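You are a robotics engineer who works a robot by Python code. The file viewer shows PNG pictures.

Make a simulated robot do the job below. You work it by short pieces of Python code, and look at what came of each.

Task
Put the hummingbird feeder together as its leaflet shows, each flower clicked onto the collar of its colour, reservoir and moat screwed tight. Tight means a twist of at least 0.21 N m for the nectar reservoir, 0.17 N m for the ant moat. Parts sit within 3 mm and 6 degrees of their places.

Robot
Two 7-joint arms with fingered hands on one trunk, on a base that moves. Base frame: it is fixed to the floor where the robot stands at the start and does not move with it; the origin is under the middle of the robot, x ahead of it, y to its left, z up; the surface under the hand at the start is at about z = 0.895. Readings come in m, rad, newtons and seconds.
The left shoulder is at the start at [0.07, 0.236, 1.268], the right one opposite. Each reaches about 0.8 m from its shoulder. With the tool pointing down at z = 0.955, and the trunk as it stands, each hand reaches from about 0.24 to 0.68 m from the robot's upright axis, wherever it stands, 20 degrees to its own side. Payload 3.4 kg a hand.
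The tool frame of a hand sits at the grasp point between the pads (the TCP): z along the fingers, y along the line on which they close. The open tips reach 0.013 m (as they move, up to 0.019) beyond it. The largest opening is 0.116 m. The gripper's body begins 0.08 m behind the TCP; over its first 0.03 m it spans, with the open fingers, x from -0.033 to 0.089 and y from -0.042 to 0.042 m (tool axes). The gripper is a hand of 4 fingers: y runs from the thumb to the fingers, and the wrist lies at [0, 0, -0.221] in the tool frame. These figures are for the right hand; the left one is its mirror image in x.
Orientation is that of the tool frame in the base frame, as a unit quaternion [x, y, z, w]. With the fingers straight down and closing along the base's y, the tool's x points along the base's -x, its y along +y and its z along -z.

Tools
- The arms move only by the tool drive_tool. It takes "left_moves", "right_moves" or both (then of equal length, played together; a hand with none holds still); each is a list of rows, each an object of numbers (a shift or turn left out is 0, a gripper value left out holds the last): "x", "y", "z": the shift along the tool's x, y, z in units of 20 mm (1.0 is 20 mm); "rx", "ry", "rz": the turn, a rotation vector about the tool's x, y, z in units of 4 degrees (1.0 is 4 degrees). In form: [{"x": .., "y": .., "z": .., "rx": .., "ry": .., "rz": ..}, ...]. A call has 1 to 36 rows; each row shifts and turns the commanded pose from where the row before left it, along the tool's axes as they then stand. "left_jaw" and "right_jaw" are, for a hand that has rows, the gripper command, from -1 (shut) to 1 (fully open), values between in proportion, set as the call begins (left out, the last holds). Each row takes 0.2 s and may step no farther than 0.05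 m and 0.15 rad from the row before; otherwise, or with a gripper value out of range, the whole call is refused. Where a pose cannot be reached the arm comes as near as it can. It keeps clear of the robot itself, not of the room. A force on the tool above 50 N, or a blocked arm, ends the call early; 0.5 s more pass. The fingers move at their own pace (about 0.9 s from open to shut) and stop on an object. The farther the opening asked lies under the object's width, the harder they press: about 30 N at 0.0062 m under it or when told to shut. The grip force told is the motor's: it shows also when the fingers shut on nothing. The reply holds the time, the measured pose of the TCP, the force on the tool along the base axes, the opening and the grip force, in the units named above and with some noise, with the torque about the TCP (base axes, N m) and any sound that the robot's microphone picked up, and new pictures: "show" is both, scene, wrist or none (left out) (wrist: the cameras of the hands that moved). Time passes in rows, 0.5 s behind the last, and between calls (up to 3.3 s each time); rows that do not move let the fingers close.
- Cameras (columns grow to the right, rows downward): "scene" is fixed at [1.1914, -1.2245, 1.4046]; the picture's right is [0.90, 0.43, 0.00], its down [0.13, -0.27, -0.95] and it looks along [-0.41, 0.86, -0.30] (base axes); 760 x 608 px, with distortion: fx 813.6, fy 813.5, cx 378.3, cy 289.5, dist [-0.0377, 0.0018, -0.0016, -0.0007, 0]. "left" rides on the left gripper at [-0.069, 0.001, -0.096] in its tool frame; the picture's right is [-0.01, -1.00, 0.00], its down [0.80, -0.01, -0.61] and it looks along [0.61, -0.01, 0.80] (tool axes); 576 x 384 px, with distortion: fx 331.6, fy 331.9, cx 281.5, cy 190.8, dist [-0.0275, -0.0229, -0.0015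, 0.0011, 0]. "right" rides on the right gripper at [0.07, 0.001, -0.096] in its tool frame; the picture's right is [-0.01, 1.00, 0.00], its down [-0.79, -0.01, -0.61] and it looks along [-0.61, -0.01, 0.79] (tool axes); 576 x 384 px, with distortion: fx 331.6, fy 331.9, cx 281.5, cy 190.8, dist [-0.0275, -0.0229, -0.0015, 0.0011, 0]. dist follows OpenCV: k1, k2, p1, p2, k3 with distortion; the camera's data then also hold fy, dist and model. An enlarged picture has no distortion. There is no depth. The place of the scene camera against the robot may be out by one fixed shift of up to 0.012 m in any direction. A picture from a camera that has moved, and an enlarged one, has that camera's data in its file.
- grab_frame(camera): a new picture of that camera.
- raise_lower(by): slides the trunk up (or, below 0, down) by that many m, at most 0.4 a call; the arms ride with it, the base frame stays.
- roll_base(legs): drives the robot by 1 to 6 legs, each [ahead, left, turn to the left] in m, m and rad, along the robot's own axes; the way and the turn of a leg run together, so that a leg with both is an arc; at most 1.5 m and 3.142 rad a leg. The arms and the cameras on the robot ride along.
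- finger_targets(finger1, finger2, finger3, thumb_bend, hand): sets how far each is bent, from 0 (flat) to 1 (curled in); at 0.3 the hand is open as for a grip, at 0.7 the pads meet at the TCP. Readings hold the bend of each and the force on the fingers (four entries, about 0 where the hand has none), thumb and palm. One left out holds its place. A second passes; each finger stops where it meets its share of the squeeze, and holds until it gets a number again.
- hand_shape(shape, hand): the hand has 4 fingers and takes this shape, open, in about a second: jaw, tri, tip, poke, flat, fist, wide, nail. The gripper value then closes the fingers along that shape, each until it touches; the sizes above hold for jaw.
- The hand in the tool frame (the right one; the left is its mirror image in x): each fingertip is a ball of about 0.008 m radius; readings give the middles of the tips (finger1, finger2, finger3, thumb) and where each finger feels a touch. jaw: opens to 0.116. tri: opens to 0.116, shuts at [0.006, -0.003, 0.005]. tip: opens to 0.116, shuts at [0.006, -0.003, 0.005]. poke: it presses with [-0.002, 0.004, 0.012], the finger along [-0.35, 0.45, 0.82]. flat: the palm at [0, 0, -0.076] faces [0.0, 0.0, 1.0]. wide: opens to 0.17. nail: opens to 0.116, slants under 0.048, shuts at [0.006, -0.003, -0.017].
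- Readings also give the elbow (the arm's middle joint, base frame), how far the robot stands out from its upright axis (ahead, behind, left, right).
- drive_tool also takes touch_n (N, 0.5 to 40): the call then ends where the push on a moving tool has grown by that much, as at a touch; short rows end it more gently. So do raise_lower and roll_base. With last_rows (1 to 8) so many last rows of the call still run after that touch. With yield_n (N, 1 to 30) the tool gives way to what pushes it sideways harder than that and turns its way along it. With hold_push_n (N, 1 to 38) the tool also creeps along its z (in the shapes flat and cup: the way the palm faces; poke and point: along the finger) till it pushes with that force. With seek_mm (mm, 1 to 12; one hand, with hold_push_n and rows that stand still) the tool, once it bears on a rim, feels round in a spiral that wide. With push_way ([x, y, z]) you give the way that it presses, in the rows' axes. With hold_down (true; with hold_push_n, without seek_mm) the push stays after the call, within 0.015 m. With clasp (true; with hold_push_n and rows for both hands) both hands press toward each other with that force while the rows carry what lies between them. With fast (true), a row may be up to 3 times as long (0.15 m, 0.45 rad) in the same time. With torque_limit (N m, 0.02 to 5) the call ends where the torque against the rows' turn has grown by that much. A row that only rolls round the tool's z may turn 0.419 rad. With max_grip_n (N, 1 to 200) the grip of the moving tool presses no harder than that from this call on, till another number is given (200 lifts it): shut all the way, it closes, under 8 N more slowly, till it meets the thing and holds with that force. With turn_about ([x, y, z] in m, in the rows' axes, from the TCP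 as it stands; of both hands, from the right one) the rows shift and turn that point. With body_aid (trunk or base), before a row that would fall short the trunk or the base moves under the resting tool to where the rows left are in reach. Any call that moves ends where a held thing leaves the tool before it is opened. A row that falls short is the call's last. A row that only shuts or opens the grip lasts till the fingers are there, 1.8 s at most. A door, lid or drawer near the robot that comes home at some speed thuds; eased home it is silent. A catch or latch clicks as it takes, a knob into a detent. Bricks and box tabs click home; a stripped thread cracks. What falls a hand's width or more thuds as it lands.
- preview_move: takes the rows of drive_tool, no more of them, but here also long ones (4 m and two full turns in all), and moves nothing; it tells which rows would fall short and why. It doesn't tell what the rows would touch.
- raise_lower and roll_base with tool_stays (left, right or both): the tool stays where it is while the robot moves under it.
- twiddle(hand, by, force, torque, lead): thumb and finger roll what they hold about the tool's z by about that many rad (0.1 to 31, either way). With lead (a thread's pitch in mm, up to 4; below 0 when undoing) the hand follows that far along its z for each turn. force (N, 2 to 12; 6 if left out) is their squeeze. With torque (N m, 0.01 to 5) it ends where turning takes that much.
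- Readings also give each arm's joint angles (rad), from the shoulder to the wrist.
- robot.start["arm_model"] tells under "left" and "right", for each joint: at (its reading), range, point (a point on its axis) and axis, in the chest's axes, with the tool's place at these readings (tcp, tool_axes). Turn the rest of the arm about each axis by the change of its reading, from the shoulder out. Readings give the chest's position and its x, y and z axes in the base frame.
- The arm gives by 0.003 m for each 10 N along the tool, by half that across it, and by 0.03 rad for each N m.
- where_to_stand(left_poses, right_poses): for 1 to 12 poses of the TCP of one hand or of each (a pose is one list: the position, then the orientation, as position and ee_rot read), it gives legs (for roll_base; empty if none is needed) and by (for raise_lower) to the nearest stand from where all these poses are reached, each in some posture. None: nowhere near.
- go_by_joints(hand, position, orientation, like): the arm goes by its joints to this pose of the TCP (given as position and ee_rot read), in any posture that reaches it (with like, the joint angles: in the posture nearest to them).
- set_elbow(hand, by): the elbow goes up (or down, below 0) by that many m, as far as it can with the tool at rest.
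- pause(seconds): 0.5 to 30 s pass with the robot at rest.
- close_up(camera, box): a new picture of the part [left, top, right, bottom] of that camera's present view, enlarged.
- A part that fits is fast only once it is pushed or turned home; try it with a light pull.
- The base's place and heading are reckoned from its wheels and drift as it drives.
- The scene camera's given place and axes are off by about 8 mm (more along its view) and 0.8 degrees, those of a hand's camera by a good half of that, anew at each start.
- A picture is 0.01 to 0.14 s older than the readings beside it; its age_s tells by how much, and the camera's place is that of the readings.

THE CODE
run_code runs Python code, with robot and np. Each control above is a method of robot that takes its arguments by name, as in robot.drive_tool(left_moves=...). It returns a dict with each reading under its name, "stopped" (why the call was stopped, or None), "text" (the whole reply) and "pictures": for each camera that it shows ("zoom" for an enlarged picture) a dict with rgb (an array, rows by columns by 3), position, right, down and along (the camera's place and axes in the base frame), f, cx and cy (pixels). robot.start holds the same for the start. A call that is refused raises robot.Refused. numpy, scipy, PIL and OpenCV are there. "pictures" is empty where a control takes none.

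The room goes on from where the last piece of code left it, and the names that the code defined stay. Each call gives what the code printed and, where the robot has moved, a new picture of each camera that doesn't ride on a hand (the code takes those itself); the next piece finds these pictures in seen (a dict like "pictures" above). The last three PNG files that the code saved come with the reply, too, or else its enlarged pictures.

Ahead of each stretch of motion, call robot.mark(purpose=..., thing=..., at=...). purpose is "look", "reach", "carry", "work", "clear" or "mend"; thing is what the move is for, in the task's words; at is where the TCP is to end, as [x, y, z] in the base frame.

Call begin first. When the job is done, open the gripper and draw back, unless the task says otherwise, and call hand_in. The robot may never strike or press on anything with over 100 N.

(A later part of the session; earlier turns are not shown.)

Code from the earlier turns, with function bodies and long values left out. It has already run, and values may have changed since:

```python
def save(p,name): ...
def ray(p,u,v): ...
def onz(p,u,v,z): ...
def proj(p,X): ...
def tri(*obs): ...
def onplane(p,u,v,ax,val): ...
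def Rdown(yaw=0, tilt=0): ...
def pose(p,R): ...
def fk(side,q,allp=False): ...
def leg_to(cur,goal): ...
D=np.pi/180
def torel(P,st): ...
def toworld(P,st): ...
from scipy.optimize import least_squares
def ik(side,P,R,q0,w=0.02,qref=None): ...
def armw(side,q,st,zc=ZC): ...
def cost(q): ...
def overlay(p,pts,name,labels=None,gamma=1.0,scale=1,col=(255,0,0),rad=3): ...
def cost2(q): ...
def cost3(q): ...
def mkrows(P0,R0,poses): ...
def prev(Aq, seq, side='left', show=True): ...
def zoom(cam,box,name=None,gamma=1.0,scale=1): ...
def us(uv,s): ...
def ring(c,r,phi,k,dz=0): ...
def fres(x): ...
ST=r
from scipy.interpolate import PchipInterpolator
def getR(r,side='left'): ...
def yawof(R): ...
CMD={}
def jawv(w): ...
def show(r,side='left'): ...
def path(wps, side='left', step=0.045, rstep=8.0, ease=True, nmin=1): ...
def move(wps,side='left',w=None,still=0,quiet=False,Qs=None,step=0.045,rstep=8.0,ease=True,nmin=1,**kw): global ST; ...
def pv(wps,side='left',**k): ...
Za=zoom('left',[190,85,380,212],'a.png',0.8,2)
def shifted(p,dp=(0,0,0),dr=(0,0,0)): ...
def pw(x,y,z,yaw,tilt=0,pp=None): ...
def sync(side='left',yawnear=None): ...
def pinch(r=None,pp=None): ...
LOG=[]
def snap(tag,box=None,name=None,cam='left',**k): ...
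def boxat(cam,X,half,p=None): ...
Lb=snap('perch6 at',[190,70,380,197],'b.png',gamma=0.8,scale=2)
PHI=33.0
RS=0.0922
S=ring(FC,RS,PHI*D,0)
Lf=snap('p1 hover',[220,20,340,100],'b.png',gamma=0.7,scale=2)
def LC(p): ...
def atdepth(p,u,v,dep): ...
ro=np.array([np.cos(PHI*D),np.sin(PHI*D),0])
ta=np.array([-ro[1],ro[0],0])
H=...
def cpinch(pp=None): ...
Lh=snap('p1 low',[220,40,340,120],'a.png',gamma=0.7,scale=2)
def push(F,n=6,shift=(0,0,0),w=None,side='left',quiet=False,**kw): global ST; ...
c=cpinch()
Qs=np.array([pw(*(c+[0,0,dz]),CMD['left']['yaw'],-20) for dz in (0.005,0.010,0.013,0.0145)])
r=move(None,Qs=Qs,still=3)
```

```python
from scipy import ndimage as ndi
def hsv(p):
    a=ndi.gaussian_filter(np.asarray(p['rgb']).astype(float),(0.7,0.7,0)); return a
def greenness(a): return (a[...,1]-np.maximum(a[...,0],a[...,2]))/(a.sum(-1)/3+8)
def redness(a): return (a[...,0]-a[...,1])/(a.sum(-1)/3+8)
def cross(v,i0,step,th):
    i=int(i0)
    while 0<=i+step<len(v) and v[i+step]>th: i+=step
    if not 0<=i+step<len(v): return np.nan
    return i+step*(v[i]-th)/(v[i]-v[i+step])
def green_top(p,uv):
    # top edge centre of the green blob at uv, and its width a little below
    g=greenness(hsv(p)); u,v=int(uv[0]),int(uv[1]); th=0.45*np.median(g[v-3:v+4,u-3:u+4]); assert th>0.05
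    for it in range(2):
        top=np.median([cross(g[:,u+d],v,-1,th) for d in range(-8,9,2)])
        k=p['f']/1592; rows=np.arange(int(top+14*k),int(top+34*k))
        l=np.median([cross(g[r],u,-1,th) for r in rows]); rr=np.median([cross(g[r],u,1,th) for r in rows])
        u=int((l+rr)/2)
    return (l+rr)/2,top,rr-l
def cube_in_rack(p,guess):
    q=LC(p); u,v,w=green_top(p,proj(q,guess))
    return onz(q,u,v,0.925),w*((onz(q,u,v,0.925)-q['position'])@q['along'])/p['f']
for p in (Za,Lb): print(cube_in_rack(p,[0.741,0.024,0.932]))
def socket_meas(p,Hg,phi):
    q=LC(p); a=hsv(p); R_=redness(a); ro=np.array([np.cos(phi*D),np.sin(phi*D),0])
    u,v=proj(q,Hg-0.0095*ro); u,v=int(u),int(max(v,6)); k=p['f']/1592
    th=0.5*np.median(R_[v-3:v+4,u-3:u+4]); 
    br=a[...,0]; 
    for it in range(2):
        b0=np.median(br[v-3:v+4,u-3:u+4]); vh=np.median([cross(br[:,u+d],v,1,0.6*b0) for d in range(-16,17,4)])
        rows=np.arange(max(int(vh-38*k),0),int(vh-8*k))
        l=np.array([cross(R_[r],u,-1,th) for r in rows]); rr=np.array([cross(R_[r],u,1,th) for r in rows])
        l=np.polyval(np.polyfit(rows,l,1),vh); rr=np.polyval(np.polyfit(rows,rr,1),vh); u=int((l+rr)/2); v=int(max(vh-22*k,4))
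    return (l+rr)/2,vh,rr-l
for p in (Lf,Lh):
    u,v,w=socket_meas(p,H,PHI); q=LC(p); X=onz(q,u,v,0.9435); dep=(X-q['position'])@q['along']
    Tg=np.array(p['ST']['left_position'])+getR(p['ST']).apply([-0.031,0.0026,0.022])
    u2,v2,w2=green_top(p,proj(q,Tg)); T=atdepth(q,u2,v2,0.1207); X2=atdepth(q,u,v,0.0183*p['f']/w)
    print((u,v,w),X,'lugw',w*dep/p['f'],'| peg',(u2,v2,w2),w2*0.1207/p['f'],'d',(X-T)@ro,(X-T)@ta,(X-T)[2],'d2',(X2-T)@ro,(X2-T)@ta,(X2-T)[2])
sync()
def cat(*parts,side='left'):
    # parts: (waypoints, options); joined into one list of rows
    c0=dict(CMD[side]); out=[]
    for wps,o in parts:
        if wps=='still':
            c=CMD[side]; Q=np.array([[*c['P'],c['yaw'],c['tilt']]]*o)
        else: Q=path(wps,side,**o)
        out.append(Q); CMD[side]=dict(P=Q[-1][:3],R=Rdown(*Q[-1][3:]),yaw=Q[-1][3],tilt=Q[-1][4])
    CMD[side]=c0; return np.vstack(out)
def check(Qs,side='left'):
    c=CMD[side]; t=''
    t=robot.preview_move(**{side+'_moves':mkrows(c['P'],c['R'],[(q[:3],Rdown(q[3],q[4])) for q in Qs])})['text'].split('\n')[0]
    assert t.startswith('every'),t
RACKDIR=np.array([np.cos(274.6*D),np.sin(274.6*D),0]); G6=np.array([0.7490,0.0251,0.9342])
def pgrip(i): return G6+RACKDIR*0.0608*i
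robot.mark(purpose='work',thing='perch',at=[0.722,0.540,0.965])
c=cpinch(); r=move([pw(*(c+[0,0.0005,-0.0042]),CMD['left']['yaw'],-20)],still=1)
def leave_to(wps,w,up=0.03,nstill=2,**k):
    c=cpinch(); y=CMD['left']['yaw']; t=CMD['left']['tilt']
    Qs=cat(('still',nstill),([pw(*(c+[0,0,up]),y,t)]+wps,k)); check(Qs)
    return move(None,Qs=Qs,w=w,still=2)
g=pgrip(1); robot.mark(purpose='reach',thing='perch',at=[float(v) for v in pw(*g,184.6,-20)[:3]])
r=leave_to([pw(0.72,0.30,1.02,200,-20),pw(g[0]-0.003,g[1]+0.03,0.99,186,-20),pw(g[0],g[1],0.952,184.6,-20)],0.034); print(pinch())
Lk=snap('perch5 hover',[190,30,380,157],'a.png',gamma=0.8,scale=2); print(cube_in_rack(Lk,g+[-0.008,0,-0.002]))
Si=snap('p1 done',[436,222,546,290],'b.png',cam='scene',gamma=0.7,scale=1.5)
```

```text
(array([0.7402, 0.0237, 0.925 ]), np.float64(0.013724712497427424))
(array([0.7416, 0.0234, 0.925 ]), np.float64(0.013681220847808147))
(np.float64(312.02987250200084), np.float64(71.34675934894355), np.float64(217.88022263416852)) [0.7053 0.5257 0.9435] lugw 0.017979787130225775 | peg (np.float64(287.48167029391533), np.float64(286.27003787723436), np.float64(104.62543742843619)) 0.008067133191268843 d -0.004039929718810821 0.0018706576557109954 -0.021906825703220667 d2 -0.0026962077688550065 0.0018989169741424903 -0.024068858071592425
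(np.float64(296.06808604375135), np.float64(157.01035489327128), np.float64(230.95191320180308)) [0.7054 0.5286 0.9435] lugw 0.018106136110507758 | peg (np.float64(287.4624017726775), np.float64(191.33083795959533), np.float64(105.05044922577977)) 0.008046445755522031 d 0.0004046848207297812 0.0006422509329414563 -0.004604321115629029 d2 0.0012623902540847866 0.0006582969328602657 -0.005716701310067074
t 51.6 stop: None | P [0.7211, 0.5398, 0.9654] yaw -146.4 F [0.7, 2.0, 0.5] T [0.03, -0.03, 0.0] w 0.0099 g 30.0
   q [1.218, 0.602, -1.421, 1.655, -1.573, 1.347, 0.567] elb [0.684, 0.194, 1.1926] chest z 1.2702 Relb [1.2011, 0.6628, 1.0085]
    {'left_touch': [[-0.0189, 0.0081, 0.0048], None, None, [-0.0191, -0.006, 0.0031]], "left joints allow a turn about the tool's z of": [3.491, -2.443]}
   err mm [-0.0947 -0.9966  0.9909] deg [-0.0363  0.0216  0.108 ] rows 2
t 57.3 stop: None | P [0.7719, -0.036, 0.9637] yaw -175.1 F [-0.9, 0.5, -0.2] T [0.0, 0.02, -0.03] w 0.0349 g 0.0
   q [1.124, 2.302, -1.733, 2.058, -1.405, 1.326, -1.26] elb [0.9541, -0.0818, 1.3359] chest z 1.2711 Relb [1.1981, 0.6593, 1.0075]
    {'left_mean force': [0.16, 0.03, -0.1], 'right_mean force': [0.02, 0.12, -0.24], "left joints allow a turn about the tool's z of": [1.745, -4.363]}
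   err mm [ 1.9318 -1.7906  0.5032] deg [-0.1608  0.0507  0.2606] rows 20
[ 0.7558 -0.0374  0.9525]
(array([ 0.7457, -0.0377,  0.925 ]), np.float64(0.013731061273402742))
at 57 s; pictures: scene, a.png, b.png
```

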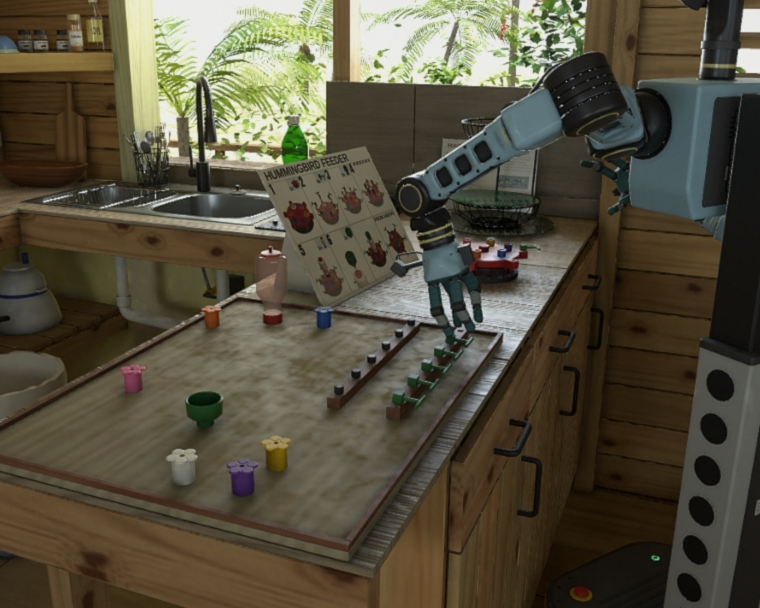

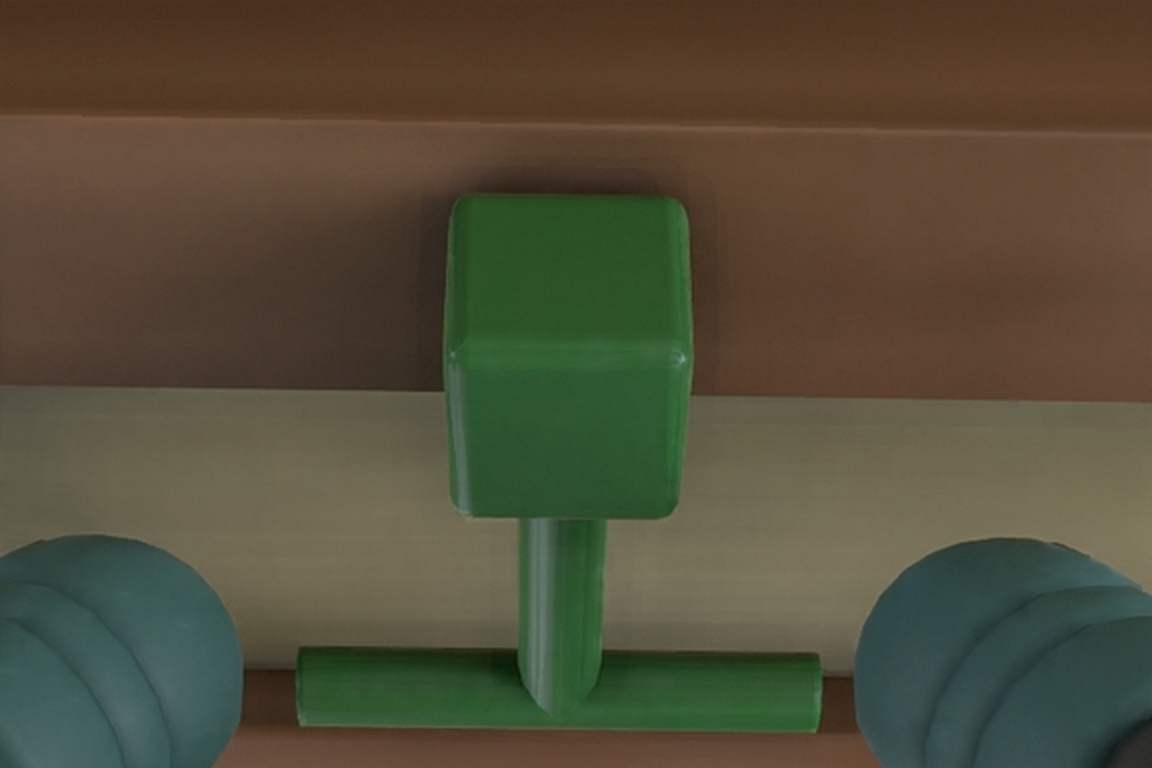

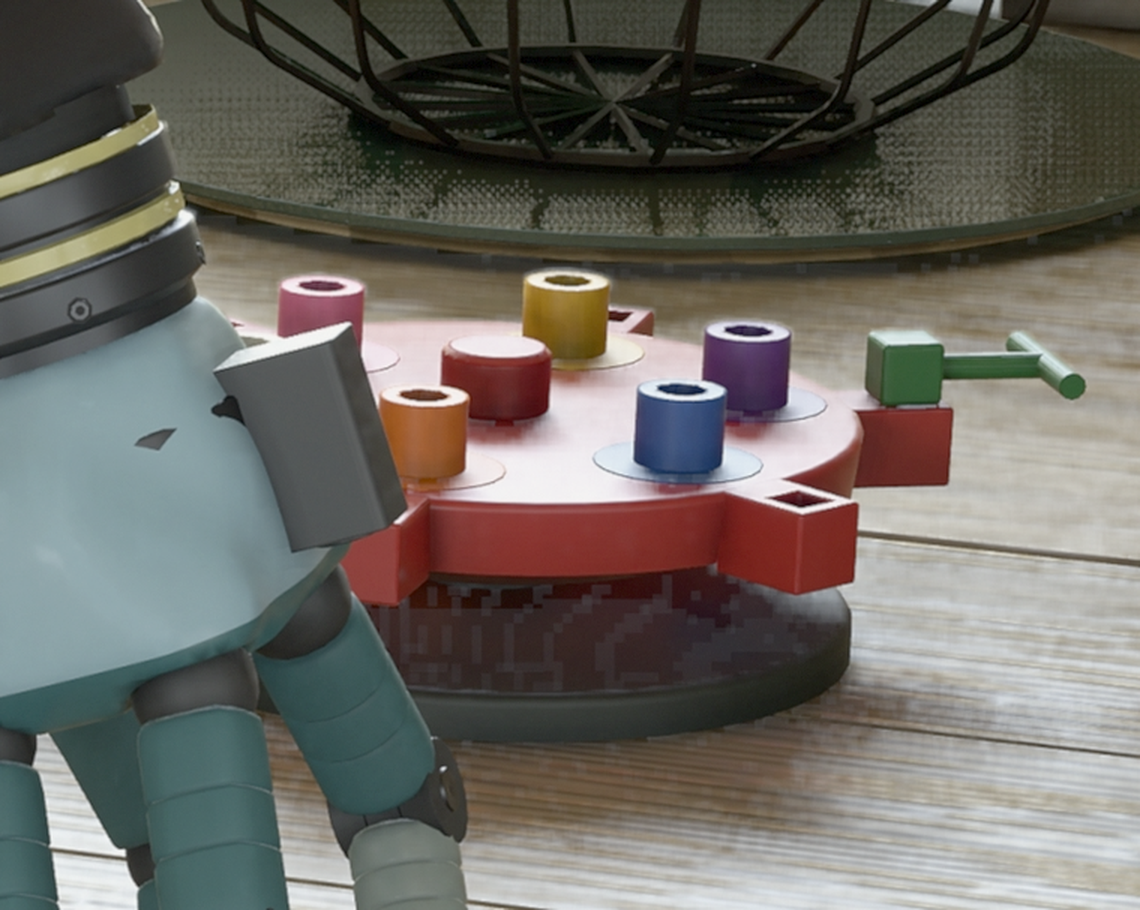

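```python
def path(wps,side='left',step=0.046,rstep=8.0,ease=True,nmin=1,ein=(0.3,0.65),eout=(0.72,0.45,0.22,0.08)):
    c=CMD[side]; W=np.array([[*c['P'],c['yaw'],c.get('tilt',0)]]+[list(w)+[0]*(5-len(w)) for w in wps],float)
    def seg(a,b): return np.maximum(np.linalg.norm((b-a)[...,:3],axis=-1)/step,np.linalg.norm((b-a)[...,3:],axis=-1)/rstep)
    s=np.r_[0,np.cumsum(np.maximum(seg(W[:-1],W[1:]),1e-3))]
    f=PchipInterpolator(s,W,axis=0); t=np.linspace(0,s[-1],800); Q=f(t)
    L=np.r_[0,np.cumsum(seg(Q[:-1],Q[1:]))]
    if ease and L[-1]>2.5:
        n=max(0,int(np.ceil(L[-1]-sum(ein)-sum(eout)))); wts=np.r_[ein,np.ones(n),eout]
    else: wts=np.ones(max(nmin,int(np.ceil(L[-1]))))
    u=np.cumsum(wts)/wts.sum()*L[-1]
    Qs=f(np.interp(u,L,t)); Qs[-1]=W[-1]
    return Qs
def show(r,side='left'):
    ex={k:v for k,v in r.items() if k not in robot.start and not k.startswith(('right_mean','left joints','right joints','left_touch','stopped in'))}
    print('t',r['time'],'stop:',r['stopped'] and r['stopped'][:70],'| pinch',pinch(r) if side=='left' else r['right_position'],'F',r[side+'_contact_force'],'w',r[side+'_grip_width'],'g',r[side+'_gripper_force'],'q',r[side+'_joint angles'],ex)
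def move(wps,side='left',w=None,still=0,quiet=False,Qs=None,step=0.046,rstep=8.0,ease=True,nmin=1,**kw):
    global ST
    if Qs is None: Qs=path(wps,side,step,rstep,ease,nmin)
    c=CMD[side]; poses=[(q[:3],Rdown(q[3],q[4])) for q in Qs]
    rows=mkrows(c['P'],c['R'],poses)+[{}]*still
    if len(rows)>36:
        r=robot.drive_tool(**{side+'_moves':rows[:len(rows)-30]},**({side+'_jaw':jawv(w)} if w is not None else {}),**kw); assert r['stopped'] is None,r['stopped']; rows=rows[-30:]; w=None
    args={side+'_moves':rows}
    if w is not None: args[side+'_jaw']=jawv(w)
    r=robot.drive_tool(**args,**kw); ST=r
    CMD[side]=dict(P=poses[-1][0].copy(),R=poses[-1][1],yaw=Qs[-1][3],tilt=Qs[-1][4])
    if not quiet:
        show(r,side); print('   err mm',((np.array(r[side+'_position'])-poses[-1][0])*1000).round(1),'deg',((getR(r,side)*poses[-1][1].inv()).as_rotvec()/D).round(2),'rows',len(rows),'elbow',r[side+'_elbow'])
    return r
def goto_meas(tgt,yaw=None,tilt=None,**k):
    # shift the command so that the measured pinch point ends at tgt
    c=cpinch()+np.asarray(tgt)-pinch()
    return move([pw(*c,CMD['left']['yaw'] if yaw is None else yaw,CMD['left']['tilt'] if tilt is None else tilt)],**k)
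def close(w=0.0,F=20,n=1):
    global ST
    r=robot.drive_tool(left_moves=[{}]*n,left_jaw=jawv(w),max_grip_n=F); ST=r; show(r); print('   tips',r['left_fingertips'],r['left_finger forces']); return r
SOCK={0:np.array([0.7087,0.5308])}
FC=np.array([*(SOCK[0]-RS*ro[:2]),0.944]); PHI=33.2; print(FC)
def perch_pick(i,p):
    e,w=cube_in_rack(p,pgrip(i)+[-0.008,0,-0.002]); assert abs(w-0.0137)<0.0006
    g=np.array([e[0]+0.0079,e[1]+0.0014,0.9340]); assert np.linalg.norm(g-pgrip(i))<0.006
    r=goto_meas(g,step=0.012,still=1); assert r['stopped'] is None and abs(r['left_contact_force'][2])<3
    r=close(0.0,18); assert 0.007<r['left_grip_width']<0.013
def perch_carry(k,yaw,zh=0.981):
    S=ring(FC,RS,PHI*D,k); c=cpinch(); y0=CMD['left']['yaw']
    robot.mark(purpose='carry',thing='perch',at=[float(v) for v in pw(S[0],S[1],0.956,yaw,-20)[:3]])
    e=np.array(pw(S[0],S[1],1.015,yaw,-20)); s0=np.array(pw(c[0],c[1],c[2]+0.045,y0,-20))
    mid=(e+s0)/2; mid[2]=1.045; mid[0]=min(mid[0],0.715)
    Qs=cat(([pw(*(c+[0,0,0.019]),y0,-20)],dict(step=0.01,ease=False)),([tuple(s0),tuple(mid),tuple(e),pw(S[0],S[1],zh,yaw,-20)],dict(ein=(0.6,))))
    check(Qs); return move(None,Qs=Qs,still=2)
def perch_look(k,name='a.png'):
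    phi=PHI+60*k; S=ring(FC,RS,PHI*D,k); ro=np.array([np.cos(phi*D),np.sin(phi*D),0]); ta=np.array([-ro[1],ro[0],0])
    p=snap('perch over %d'%k,[220,28,340,108],name,gamma=0.7,scale=1.3); q=LC(p)
    u,v,w=socket_meas(p,S,phi); X=atdepth(q,u,v,0.0183*p['f']/w)
    Tg=np.array(ST['left_position'])+getR(ST).apply([-0.031,0.0026,0.022])
    u2,v2,w2=green_top(p,proj(q,Tg)); T=atdepth(q,u2,v2,0.00805*p['f']/w2)
    X1=onz(q,u,v,0.9422)
    d=np.array([(X-T)@ro,(X-T)@ta,(X-T)[2]+0.0022]); print('hole edge',X,'px',np.round([u,v,w],1),'peg',np.round([u2,v2,w2],1),'d mm',(d*1000).round(2),'radial by height',round((X1-T)@ro*1000,2))
    return d,ro,ta
perch_pick(1,Lk)
r=perch_carry(5,PHI+120)
d,ro,ta=perch_look(5)
S=ring(FC,RS,PHI*D,5)
snap('s',boxat('scene',S+[0,0,0.0],22),'b.png',cam='scene',gamma=0.7); snap('r',boxat('right',S+[0,0,0.01],40),'c.png',cam='right',gamma=0.7,scale=1.3);
```

```text
[0.6314 0.4806 0.944 ]
t 58.2 stop: None | pinch [ 0.7545 -0.0355  0.9339] F [-0.5, -0.2, 3.3] w 0.0351 g 0.1 q [1.147, 2.255, -1.791, 2.028, -1.431, 1.288, -1.246] {}
   err mm [ 2.9 -1.   0.4] deg [-0.27  0.05  0.24] rows 3 elbow [0.9434, -0.0867, 1.3265]
Traceback (most recent call last):
  File "code38", line 61, in <module>
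    perch_pick(1,Lk)
    ~~~~~~~~~~^^^^^^
  File "code38", line 43, in perch_pick
    r=goto_meas(g,step=0.012,still=1); assert r['stopped'] is None and abs(r['left_contact_force'][2])<3
                                              ^^^^^^^^^^^^^^^^^^^^^^^^^^^^^^^^^^^^^^^^^^^^^^^^^^^^^^^^^^
AssertionError
at 58 s; pictures: scene
```

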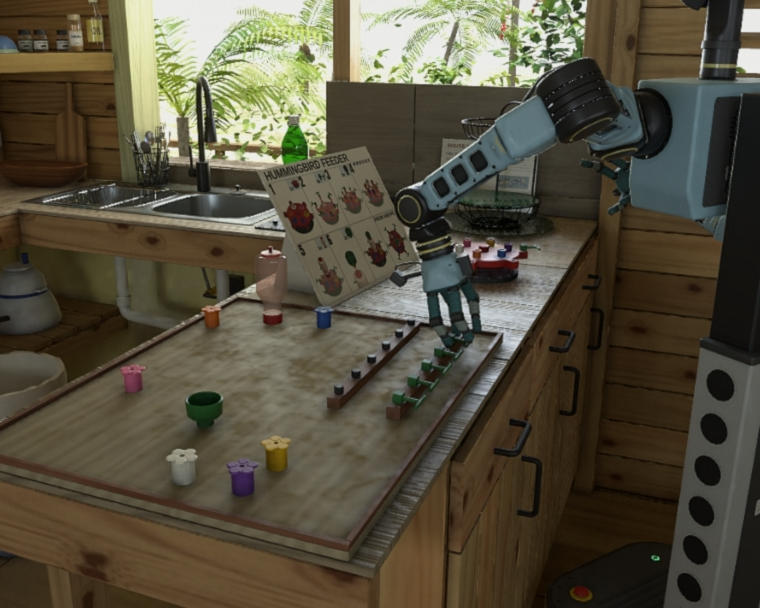

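```python
r=move([pw(*(cpinch()+[-0.0005,-0.0004,0.0022]),184.6,-20)],w=0.0,max_grip_n=18,still=2); print(r['left_fingertips'],r['left_finger forces'])
snap('grip',[205,70,355,170],'a.png',gamma=0.7,scale=1.3)
assert 0.007<r['left_grip_width']<0.013
def perch_pick(i,p):
    e,w=cube_in_rack(p,pgrip(i)+[-0.008,0,-0.002]); assert abs(w-0.0137)<0.0006
    g=np.array([e[0]+0.0077,e[1]+0.0012,0.9357]); assert np.linalg.norm(g-pgrip(i))<0.006
    r=goto_meas(g,step=0.012,still=1); assert r['stopped'] is None and abs(r['left_contact_force'][2])<3
    r=close(0.0,18); assert 0.007<r['left_grip_width']<0.013
r=perch_carry(5,PHI+120)
d,ro,ta=perch_look(5)
S=ring(FC,RS,PHI*D,5)
snap('s',boxat('scene',S+[0,0,0.0],22),'b.png',cam='scene',gamma=0.7); snap('r',boxat('right',S+[0,0,0.01],40),'c.png',cam='right',gamma=0.7,scale=1.3);
```

```text
t 59.3 stop: None | pinch [ 0.7543 -0.0358  0.9363] F [-1.2, -0.1, -0.6] w 0.0129 g 0.0 q [1.145, 2.258, -1.785, 2.032, -1.429, 1.293, -1.244] {'left_mean force': [0.14, 0.02, 0.11]}
   err mm [ 3.2 -0.9  0.6] deg [-0.18  0.05  0.37] rows 3 elbow [0.9447, -0.0866, 1.3298]
[[-0.0193, 0.0129, 0.005], [0.0191, 0.0148, 0.0037], [0.0188, -0.0136, 0.0042], [-0.0185, -0.0141, 0.0052]] [1.5, 0.0, 0.0, 0.1, 1.1, 0.0]
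t 63.9 stop: None | pinch [0.7142 0.4377 0.9821] F [-0.5, 0.2, -0.3] w 0.0093 g 18.0 q [1.251, 0.73, -1.396, 1.805, -1.491, 1.728, -0.394] {'left_mean force': [0.02, 0.02, -0.24]}
   err mm [ 0.5 -1.2  1.1] deg [-0.26 -0.06  0.22] rows 19 elbow [0.6788, 0.1585, 1.2047]
hole edge [0.7126 0.4372 0.9387] px [282.1 145.5 217.5] peg [293.6 164.1 115.7] d mm [ 13.66  -0.94 -18.85] radial by height 11.13
at 64 s; pictures: scene, a.png, b.png, c.png
```

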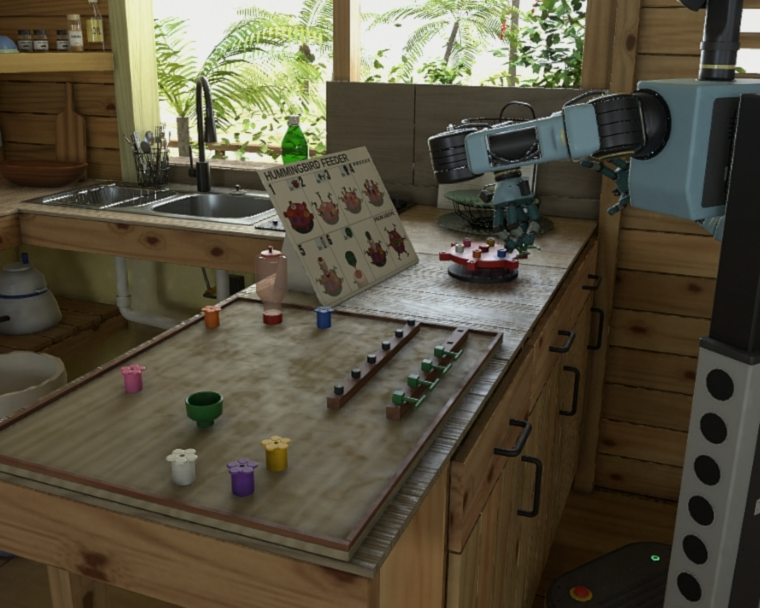

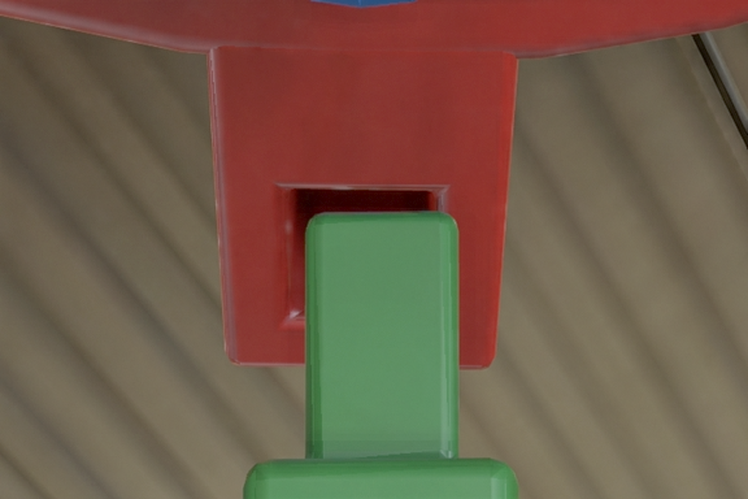

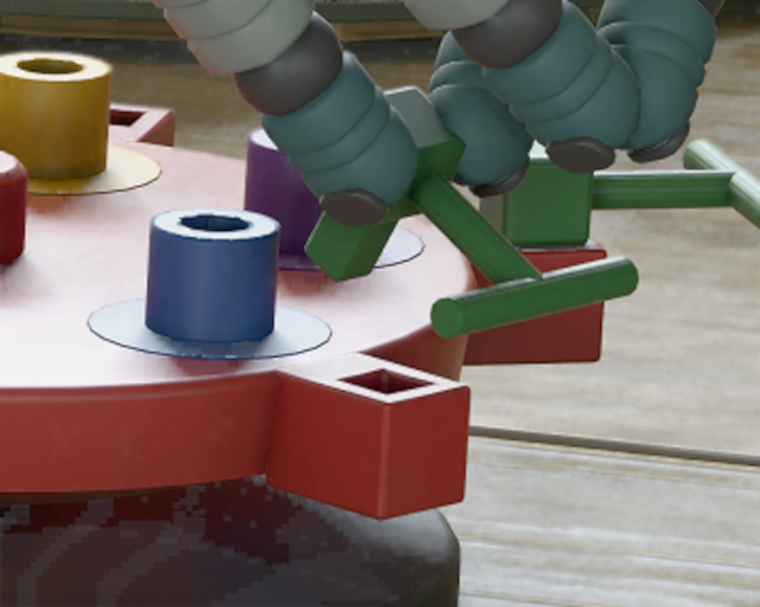

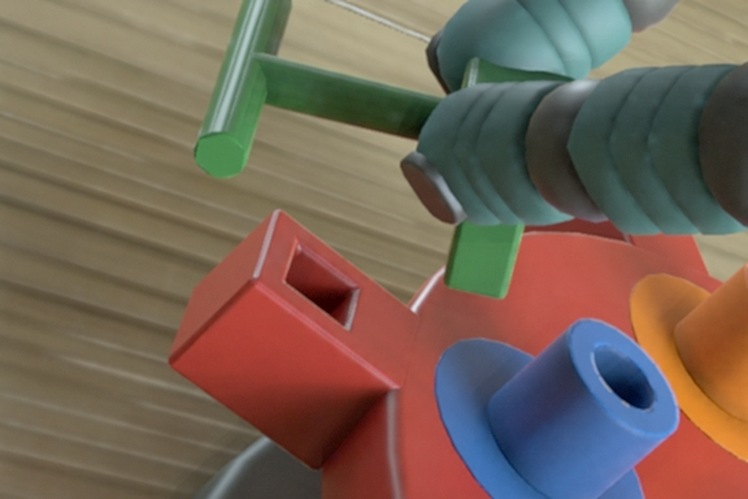

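```python
save([p for p in LOG if p['tag']=='grip'][-1],'a.png')
Lm=snap('now',[205,55,355,165],'b.png',gamma=0.7,scale=1.8)
Rm=snap('r',boxat('right',S+[0,0,0.025],50),'c.png',cam='right',gamma=0.7,scale=2)
Sm=[p for p in LOG if p['tag']=='s'][-1]
print(ST['left_fingertips'],ST['left_touch'])
```

```text
[[-0.0194, 0.0113, 0.0042], [0.019, 0.0031, 0.0031], [0.0195, -0.0073, 0.0028], [-0.0194, -0.0119, 0.003]] [[-0.0189, 0.0067, 0.0034], None, None, [-0.0193, -0.0069, 0.0035]]
at 64 s; pictures: a.png, b.png, c.png
```

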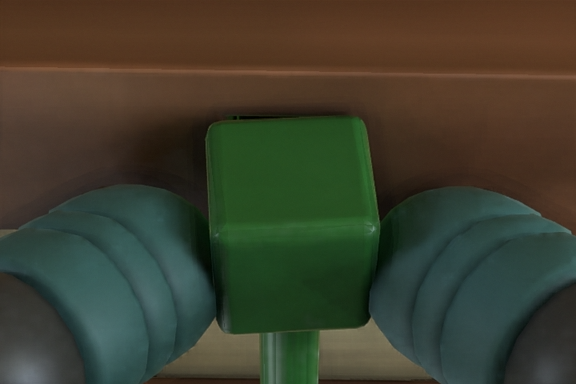

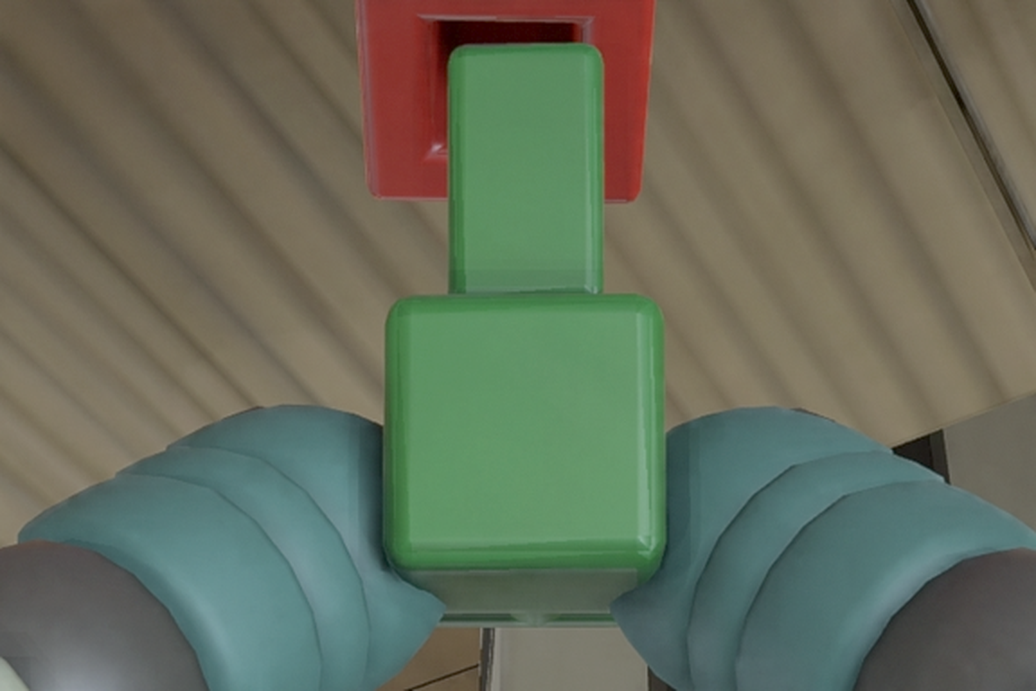

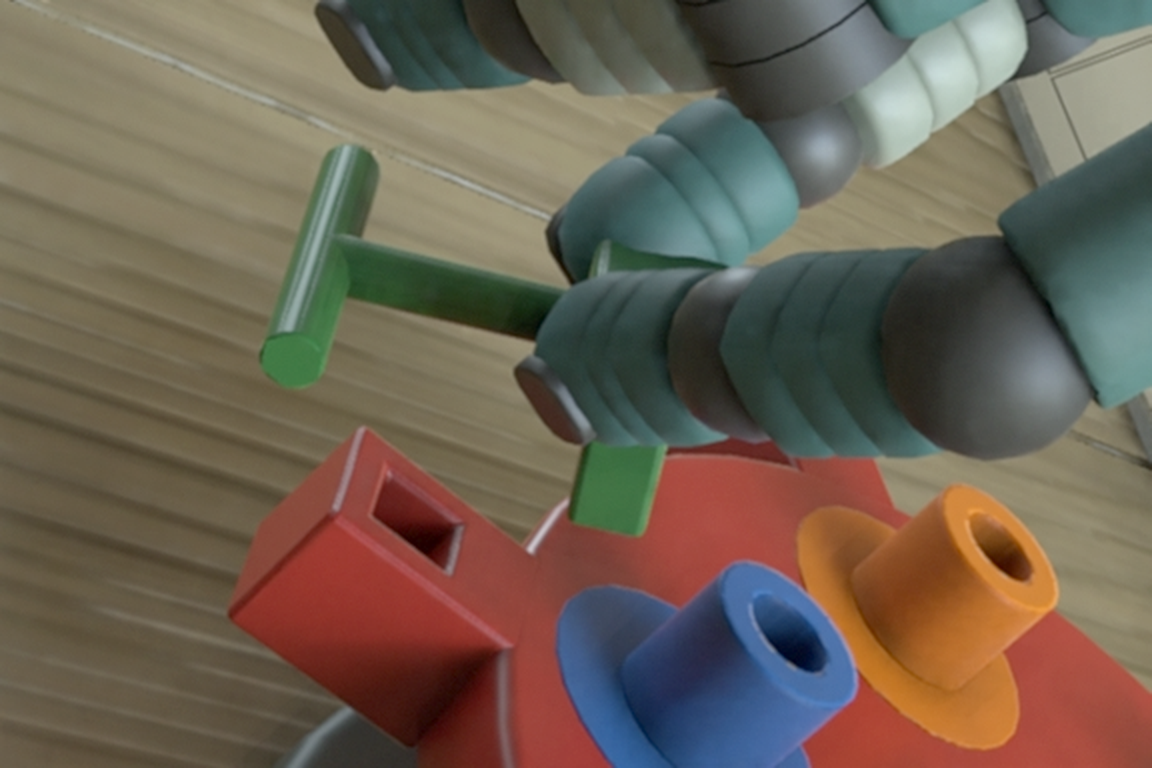

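```python
def perch_pts(x,phi):
    ro=np.array([np.cos(phi*D),np.sin(phi*D),0]); ta=np.array([-ro[1],ro[0],0]); up=np.array([0,0,1.])
    a=x[3]; e1=ro*np.cos(a)+up*np.sin(a); e3=-ro*np.sin(a)+up*np.cos(a)
    return lambda r,t,h: x[:3]+e1*r*1e-3+ta*t*1e-3+e3*h*1e-3
phi=PHI+300; q=LC(Lm)
def f(x):
    M=perch_pts(x,phi); o=[]
    o+=list(proj(q,M(-3.6,0,-15))-us((526,43),1.8))
    o+=list(proj(q,M(-6.5,0,0))-us((525,294),1.8))
    o+=[proj(q,M(-6.7,0,13.6))[1]-556/1.8]
    o+=[2*(proj(q,M(-3.3,4.03,-13))[0]-proj(q,M(-3.3,-4.03,-13))[0]-156/1.8), 2*(proj(q,M(-6,7,11))[0]-proj(q,M(-6,-7,11))[0]-282/1.8)]
    o+=[proj(q,M(x[4],0,9.8))[1]-627/1.8,(x[4]-33)*0.5]
    d=proj(Rm,M(30,0,7))-proj(Rm,M(10,0,7)); o+=[(np.arctan2(-d[1],-d[0])/D-13.7)]
    return o
s=least_squares(f,[*(pinch()-[0,0,0.011]),-0.5,33]); print(s.x,s.x[3]/D,s.fun)
M=perch_pts(s.x,phi); Rt=getR(ST); tipT=Rt.inv().apply(M(0,0,-15)-ST['left_position']); print('tip in tool',tipT,'tip-pinch',(M(0,0,-15)-pinch())@ro,(M(0,0,-15)-pinch())[2])
print('pinch in perch frame', [(pinch()-M(0,0,0))@(M(*e)-M(0,0,0))*1e6 for e in np.eye(3)])
pl=[p for p in LOG if p['tag']=='perch over 5'][-1]; u,v,w=socket_meas(pl,S,phi); print(onz(LC(pl),u,v,0.9422),onz(LC(pl),u,v,0.9435),atdepth(LC(pl),u,v,0.0183*pl['f']/w),S-0.0046*ro)
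```

```text
[ 0.709   0.4402  0.9721 -0.4586 26.7842] -26.274132234980858 [ 0.7244 -2.5157 -0.6968  0.2607  1.4678 -2.2626 -1.007   0.8557 -3.1079  2.0545]
tip in tool [-0.0387 -0.      0.0227] tip-pinch -0.012402385696886837 -0.023438376819774676
pinch in perch frame [np.float64(0.745668343964659), np.float64(0.13028038015555424), np.float64(11.506992617814545)]
[0.7104 0.4384 0.9422] [0.7095 0.4388 0.9435] [0.7126 0.4372 0.9387] [0.7096 0.4411 0.944 ]
at 64 s; pictures: none, as the robot has not moved
```

```python
Hc=onz(LC(pl),u,v,0.9435)+0.005*ro; print(Hc)
err=np.array(ST['left_position'])-CMD['left']['P']
robot.mark(purpose='mend',thing='perch',at=[0.73,0.43,0.99])
tip0=M(0,0,-15)
wp=[pw(*((tip0+Hc)/2-err+[0,0,0.004]),phi-180,-29,pp=tipT),pw(*(Hc-err+[0,0,0.005]),phi-180,-39,pp=tipT)]
Qs=path(wp,rstep=5); check(Qs); r=move(None,Qs=Qs,still=2)
Ln=snap('now',[205,30,355,150],'a.png',gamma=0.7,scale=1.8)
Sn=snap('s',[445,205,545,285],'b.png',cam='scene',gamma=0.7,scale=1.5); Rn=snap('r',boxat('right',S+[0,0,0.012],40),'c.png',cam='right',gamma=0.7,scale=2);
```

```text
[0.714  0.4365 0.9435]
t 66.0 stop: None | pinch [0.7184 0.4339 0.9753] F [-0.5, -0.3, 0.4] w 0.0093 g 17.5 q [1.293, 0.597, -1.517, 1.461, -1.229, 1.829, -0.567] {'left_mean force': [-0.09, -0.04, 0.1]}
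   err mm [ 1.2 -1.9  1.7] deg [0.01 0.12 0.19] rows 10 elbow [0.6794, 0.1971, 1.2071]
at 66 s; pictures: scene, a.png, b.png, c.png
```

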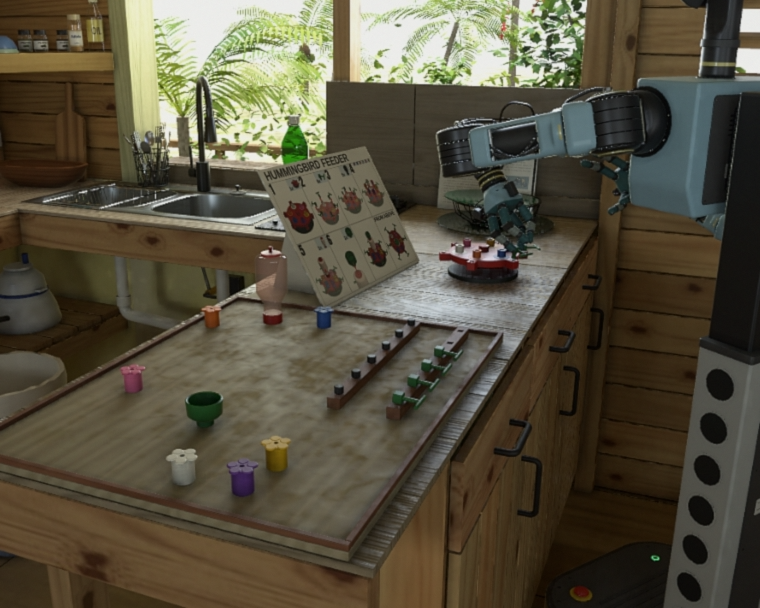

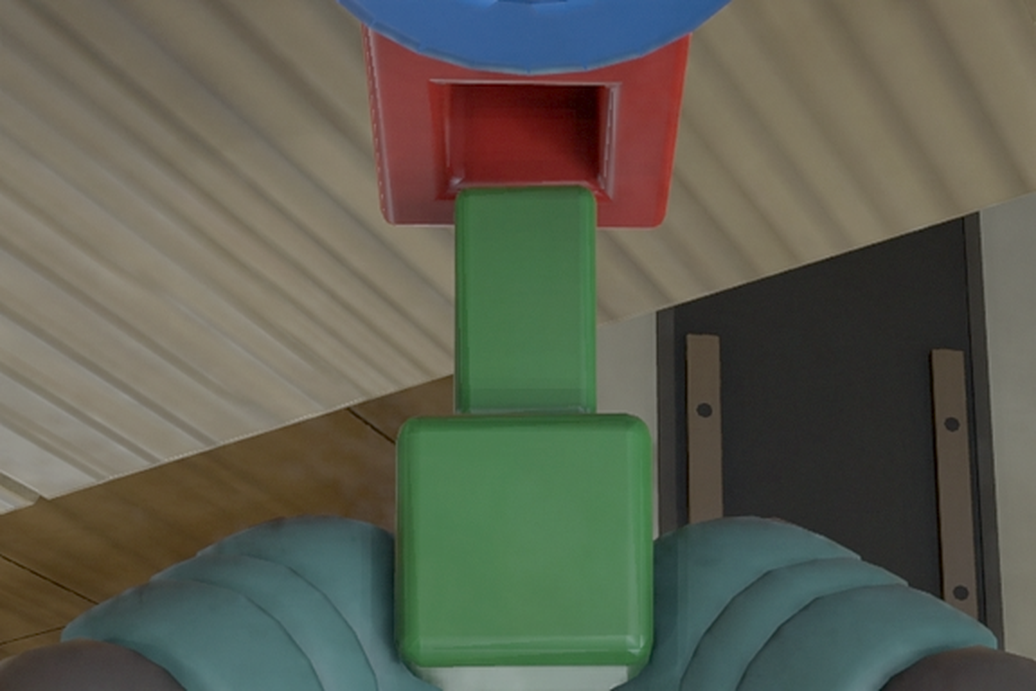

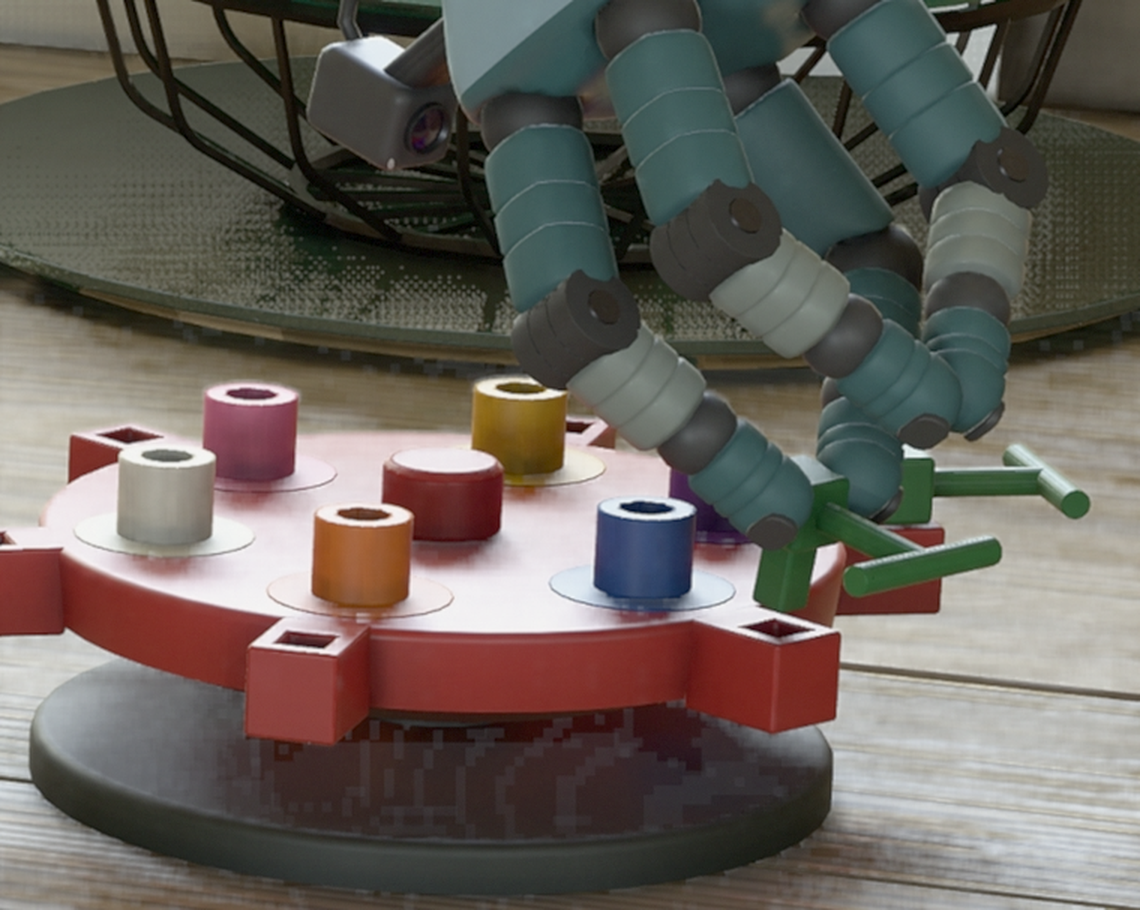

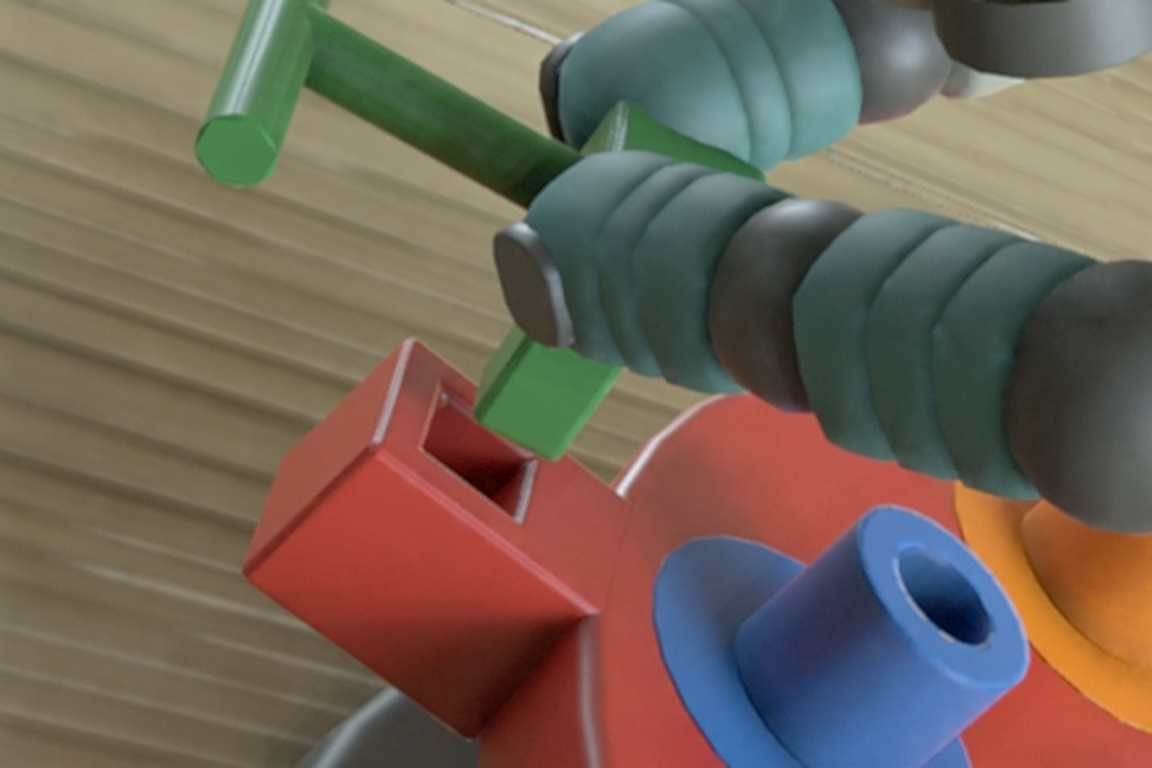

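```python
robot.mark(purpose='work',thing='perch',at=[0.73,0.43,0.97])
t0=cpinch(tipT)-0.0004*ro
Qs=np.array([pw(*(t0+[0,0,-0.0015]),phi-180,-42,pp=tipT),pw(*(t0+[0,0,-0.003]),phi-180,-45,pp=tipT)]); check(Qs)
r=move(None,Qs=Qs)
def push(F,n=6,shift=(0,0,0),w=None,side='left',quiet=False,**kw):
    global ST
    c=CMD[side]; before=np.array(ST[side+'_position']); f0=ST[side+'_contact_force'][2]
    rows=(mkrows(c['P'],c['R'],[(c['P']+np.asarray(shift,float),c['R'])]) if np.any(shift) else [])+[{}]*n
    args={side+'_moves':rows}
    if w is not None: args[side+'_jaw']=jawv(w)
    r=robot.drive_tool(**args,hold_push_n=F,push_way=[float(v) for v in c['R'].inv().apply([0,0,-1])],**kw); ST=r
    d=np.array(r[side+'_position'])-before
    c['P']=c['P']+np.array([*(d[:2] if 'seek_mm' in kw else np.asarray(shift,float)[:2]),d[2]-0.0004*(r[side+'_contact_force'][2]-f0)])
    if not quiet: show(r,side); print('   moved mm',d*1000)
    return r
r=push(5,n=8)
Sn=snap('s',[485,235,545,283],'b.png',cam='scene',gamma=0.7); Rn=snap('r',boxat('right',S+[0,0,0.012],40),'c.png',cam='right',gamma=0.7,scale=1.3);
```

```text
t 67.0 stop: None | pinch [0.7156 0.4376 0.9726] F [0.1, 0.2, 0.1] w 0.0093 g 18.2 q [1.309, 0.527, -1.566, 1.304, -1.143, 1.888, -0.641] {}
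   err mm [1.2 0.4 1.8] deg [ 0.01 -0.07  0.16] rows 2 elbow [0.681, 0.2154, 1.2081]
t 69.0 stop: None | pinch [0.716  0.4376 0.9629] F [-0.4, 0.2, 1.2] w 0.0087 g 17.8 q [1.295, 0.518, -1.573, 1.286, -1.159, 1.876, -0.656] {'left_mean force': [0.05, -0.51, 0.19]}
   moved mm [ 0.4  0.  -9.7]
at 69 s; pictures: scene, b.png, c.png
```

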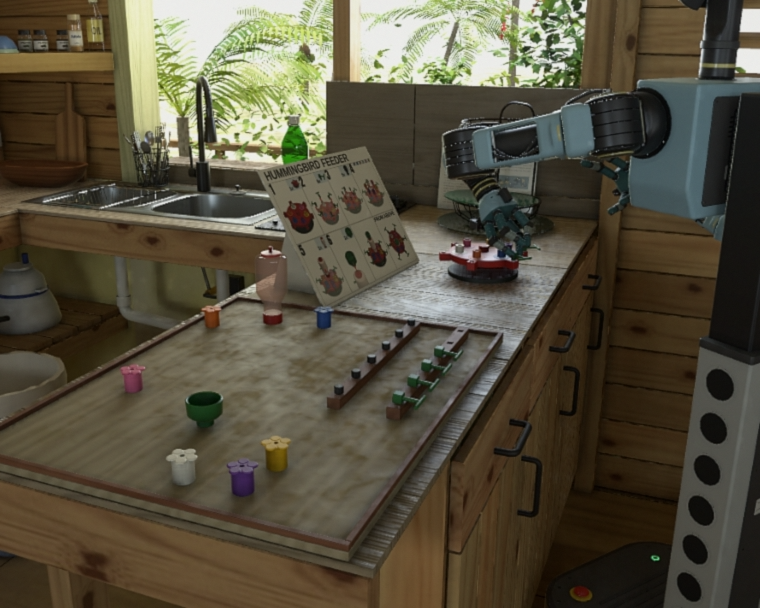

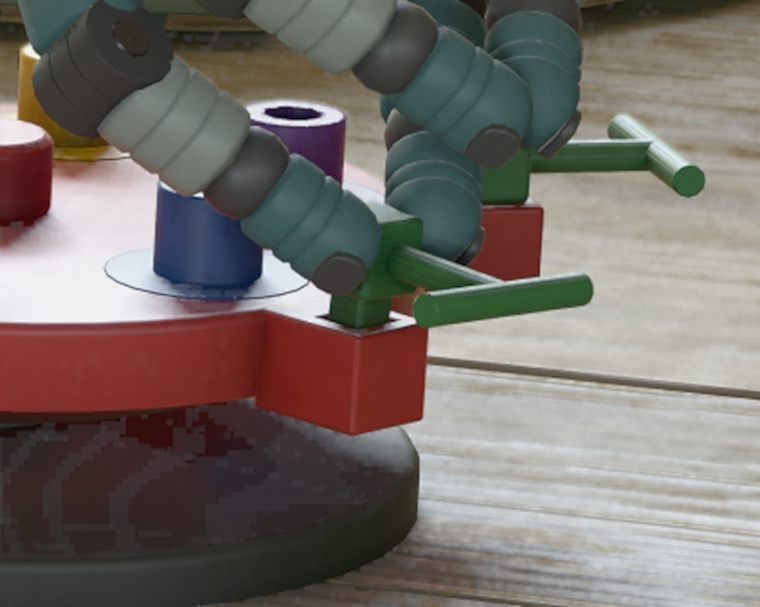

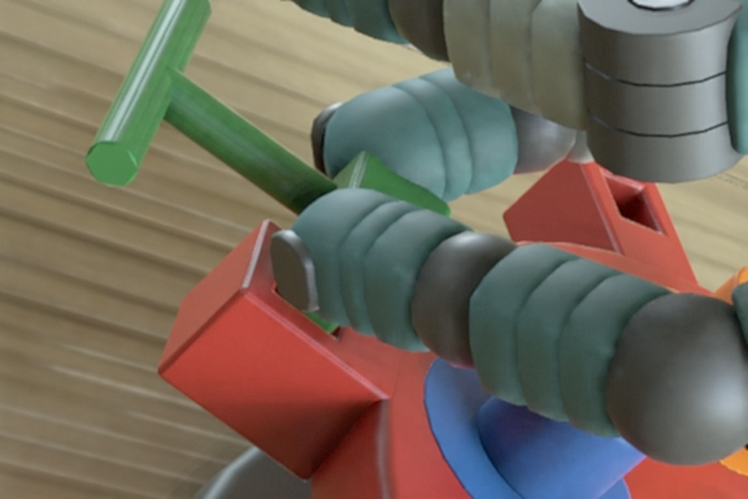

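```python
c=cpinch()
r=move([pw(*(c+[0,0,-0.009]),phi-180,-45)],step=0.003,ease=False,still=1)
assert r['stopped'] is None
SOCK[5]=pinch()[:2].copy(); print('seated',pinch())
def next_perch(i,via=None):
    g=pgrip(i); robot.mark(purpose='reach',thing='perch',at=[float(v) for v in pw(*g,184.6,-20)[:3]])
    c=CMD['left']; s0=np.array(pw(*(cpinch()+[0,0,0.04]),c['yaw'],c['tilt'])); e=np.array(pw(g[0]-0.002,g[1],0.98,184.6,-20))
    mid=(s0+e)/2; mid[2]=1.04; mid[0]=min(mid[0],0.715)
    r=leave_to([tuple(mid),tuple(e),pw(g[0]-0.002,g[1],0.950,184.6,-20)],0.034,up=0.04)
    p=snap('perch hover',[190,30,380,157],'a.png',gamma=0.8); print(cube_in_rack(p,g+[-0.008,0,-0.002])); return p
if ST['left_contact_force'][2]>1.0:
    Lk=next_perch(2)
snap('s',[436,222,546,290],'b.png',cam='scene',gamma=0.7); snap('r',boxat('right',FC,130),'c.png',cam='right',gamma=0.8,scale=1.5);
```

```text
t 69.9 stop: None | pinch [0.715  0.436  0.9566] F [-1.7, -2.3, 8.7] w 0.0086 g 18.1 q [1.328, 0.511, -1.646, 1.272, -1.122, 1.836, -0.682] {}
   err mm [ 0.7 -1.2  4.8] deg [0.02 0.19 0.26] rows 4 elbow [0.6783, 0.2211, 1.2096]
seated [0.715  0.436  0.9566]
t 77.2 stop: None | pinch [ 0.7606 -0.0974  0.9531] F [0.6, 0.1, 0.0] w 0.0346 g 0.0 q [1.412, 2.367, -1.85, 1.88, -1.531, 1.51, -1.438] {'left_mean force': [0.05, 0.07, 0.06]}
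   err mm [ 3.9 -1.2  3.1] deg [0.04 0.06 0.41] rows 22 elbow [0.9833, -0.0844, 1.2906]
(array([ 0.7506, -0.0995,  0.925 ]), np.float64(0.013800003520066486))
at 77 s; pictures: scene, a.png, b.png, c.png
```

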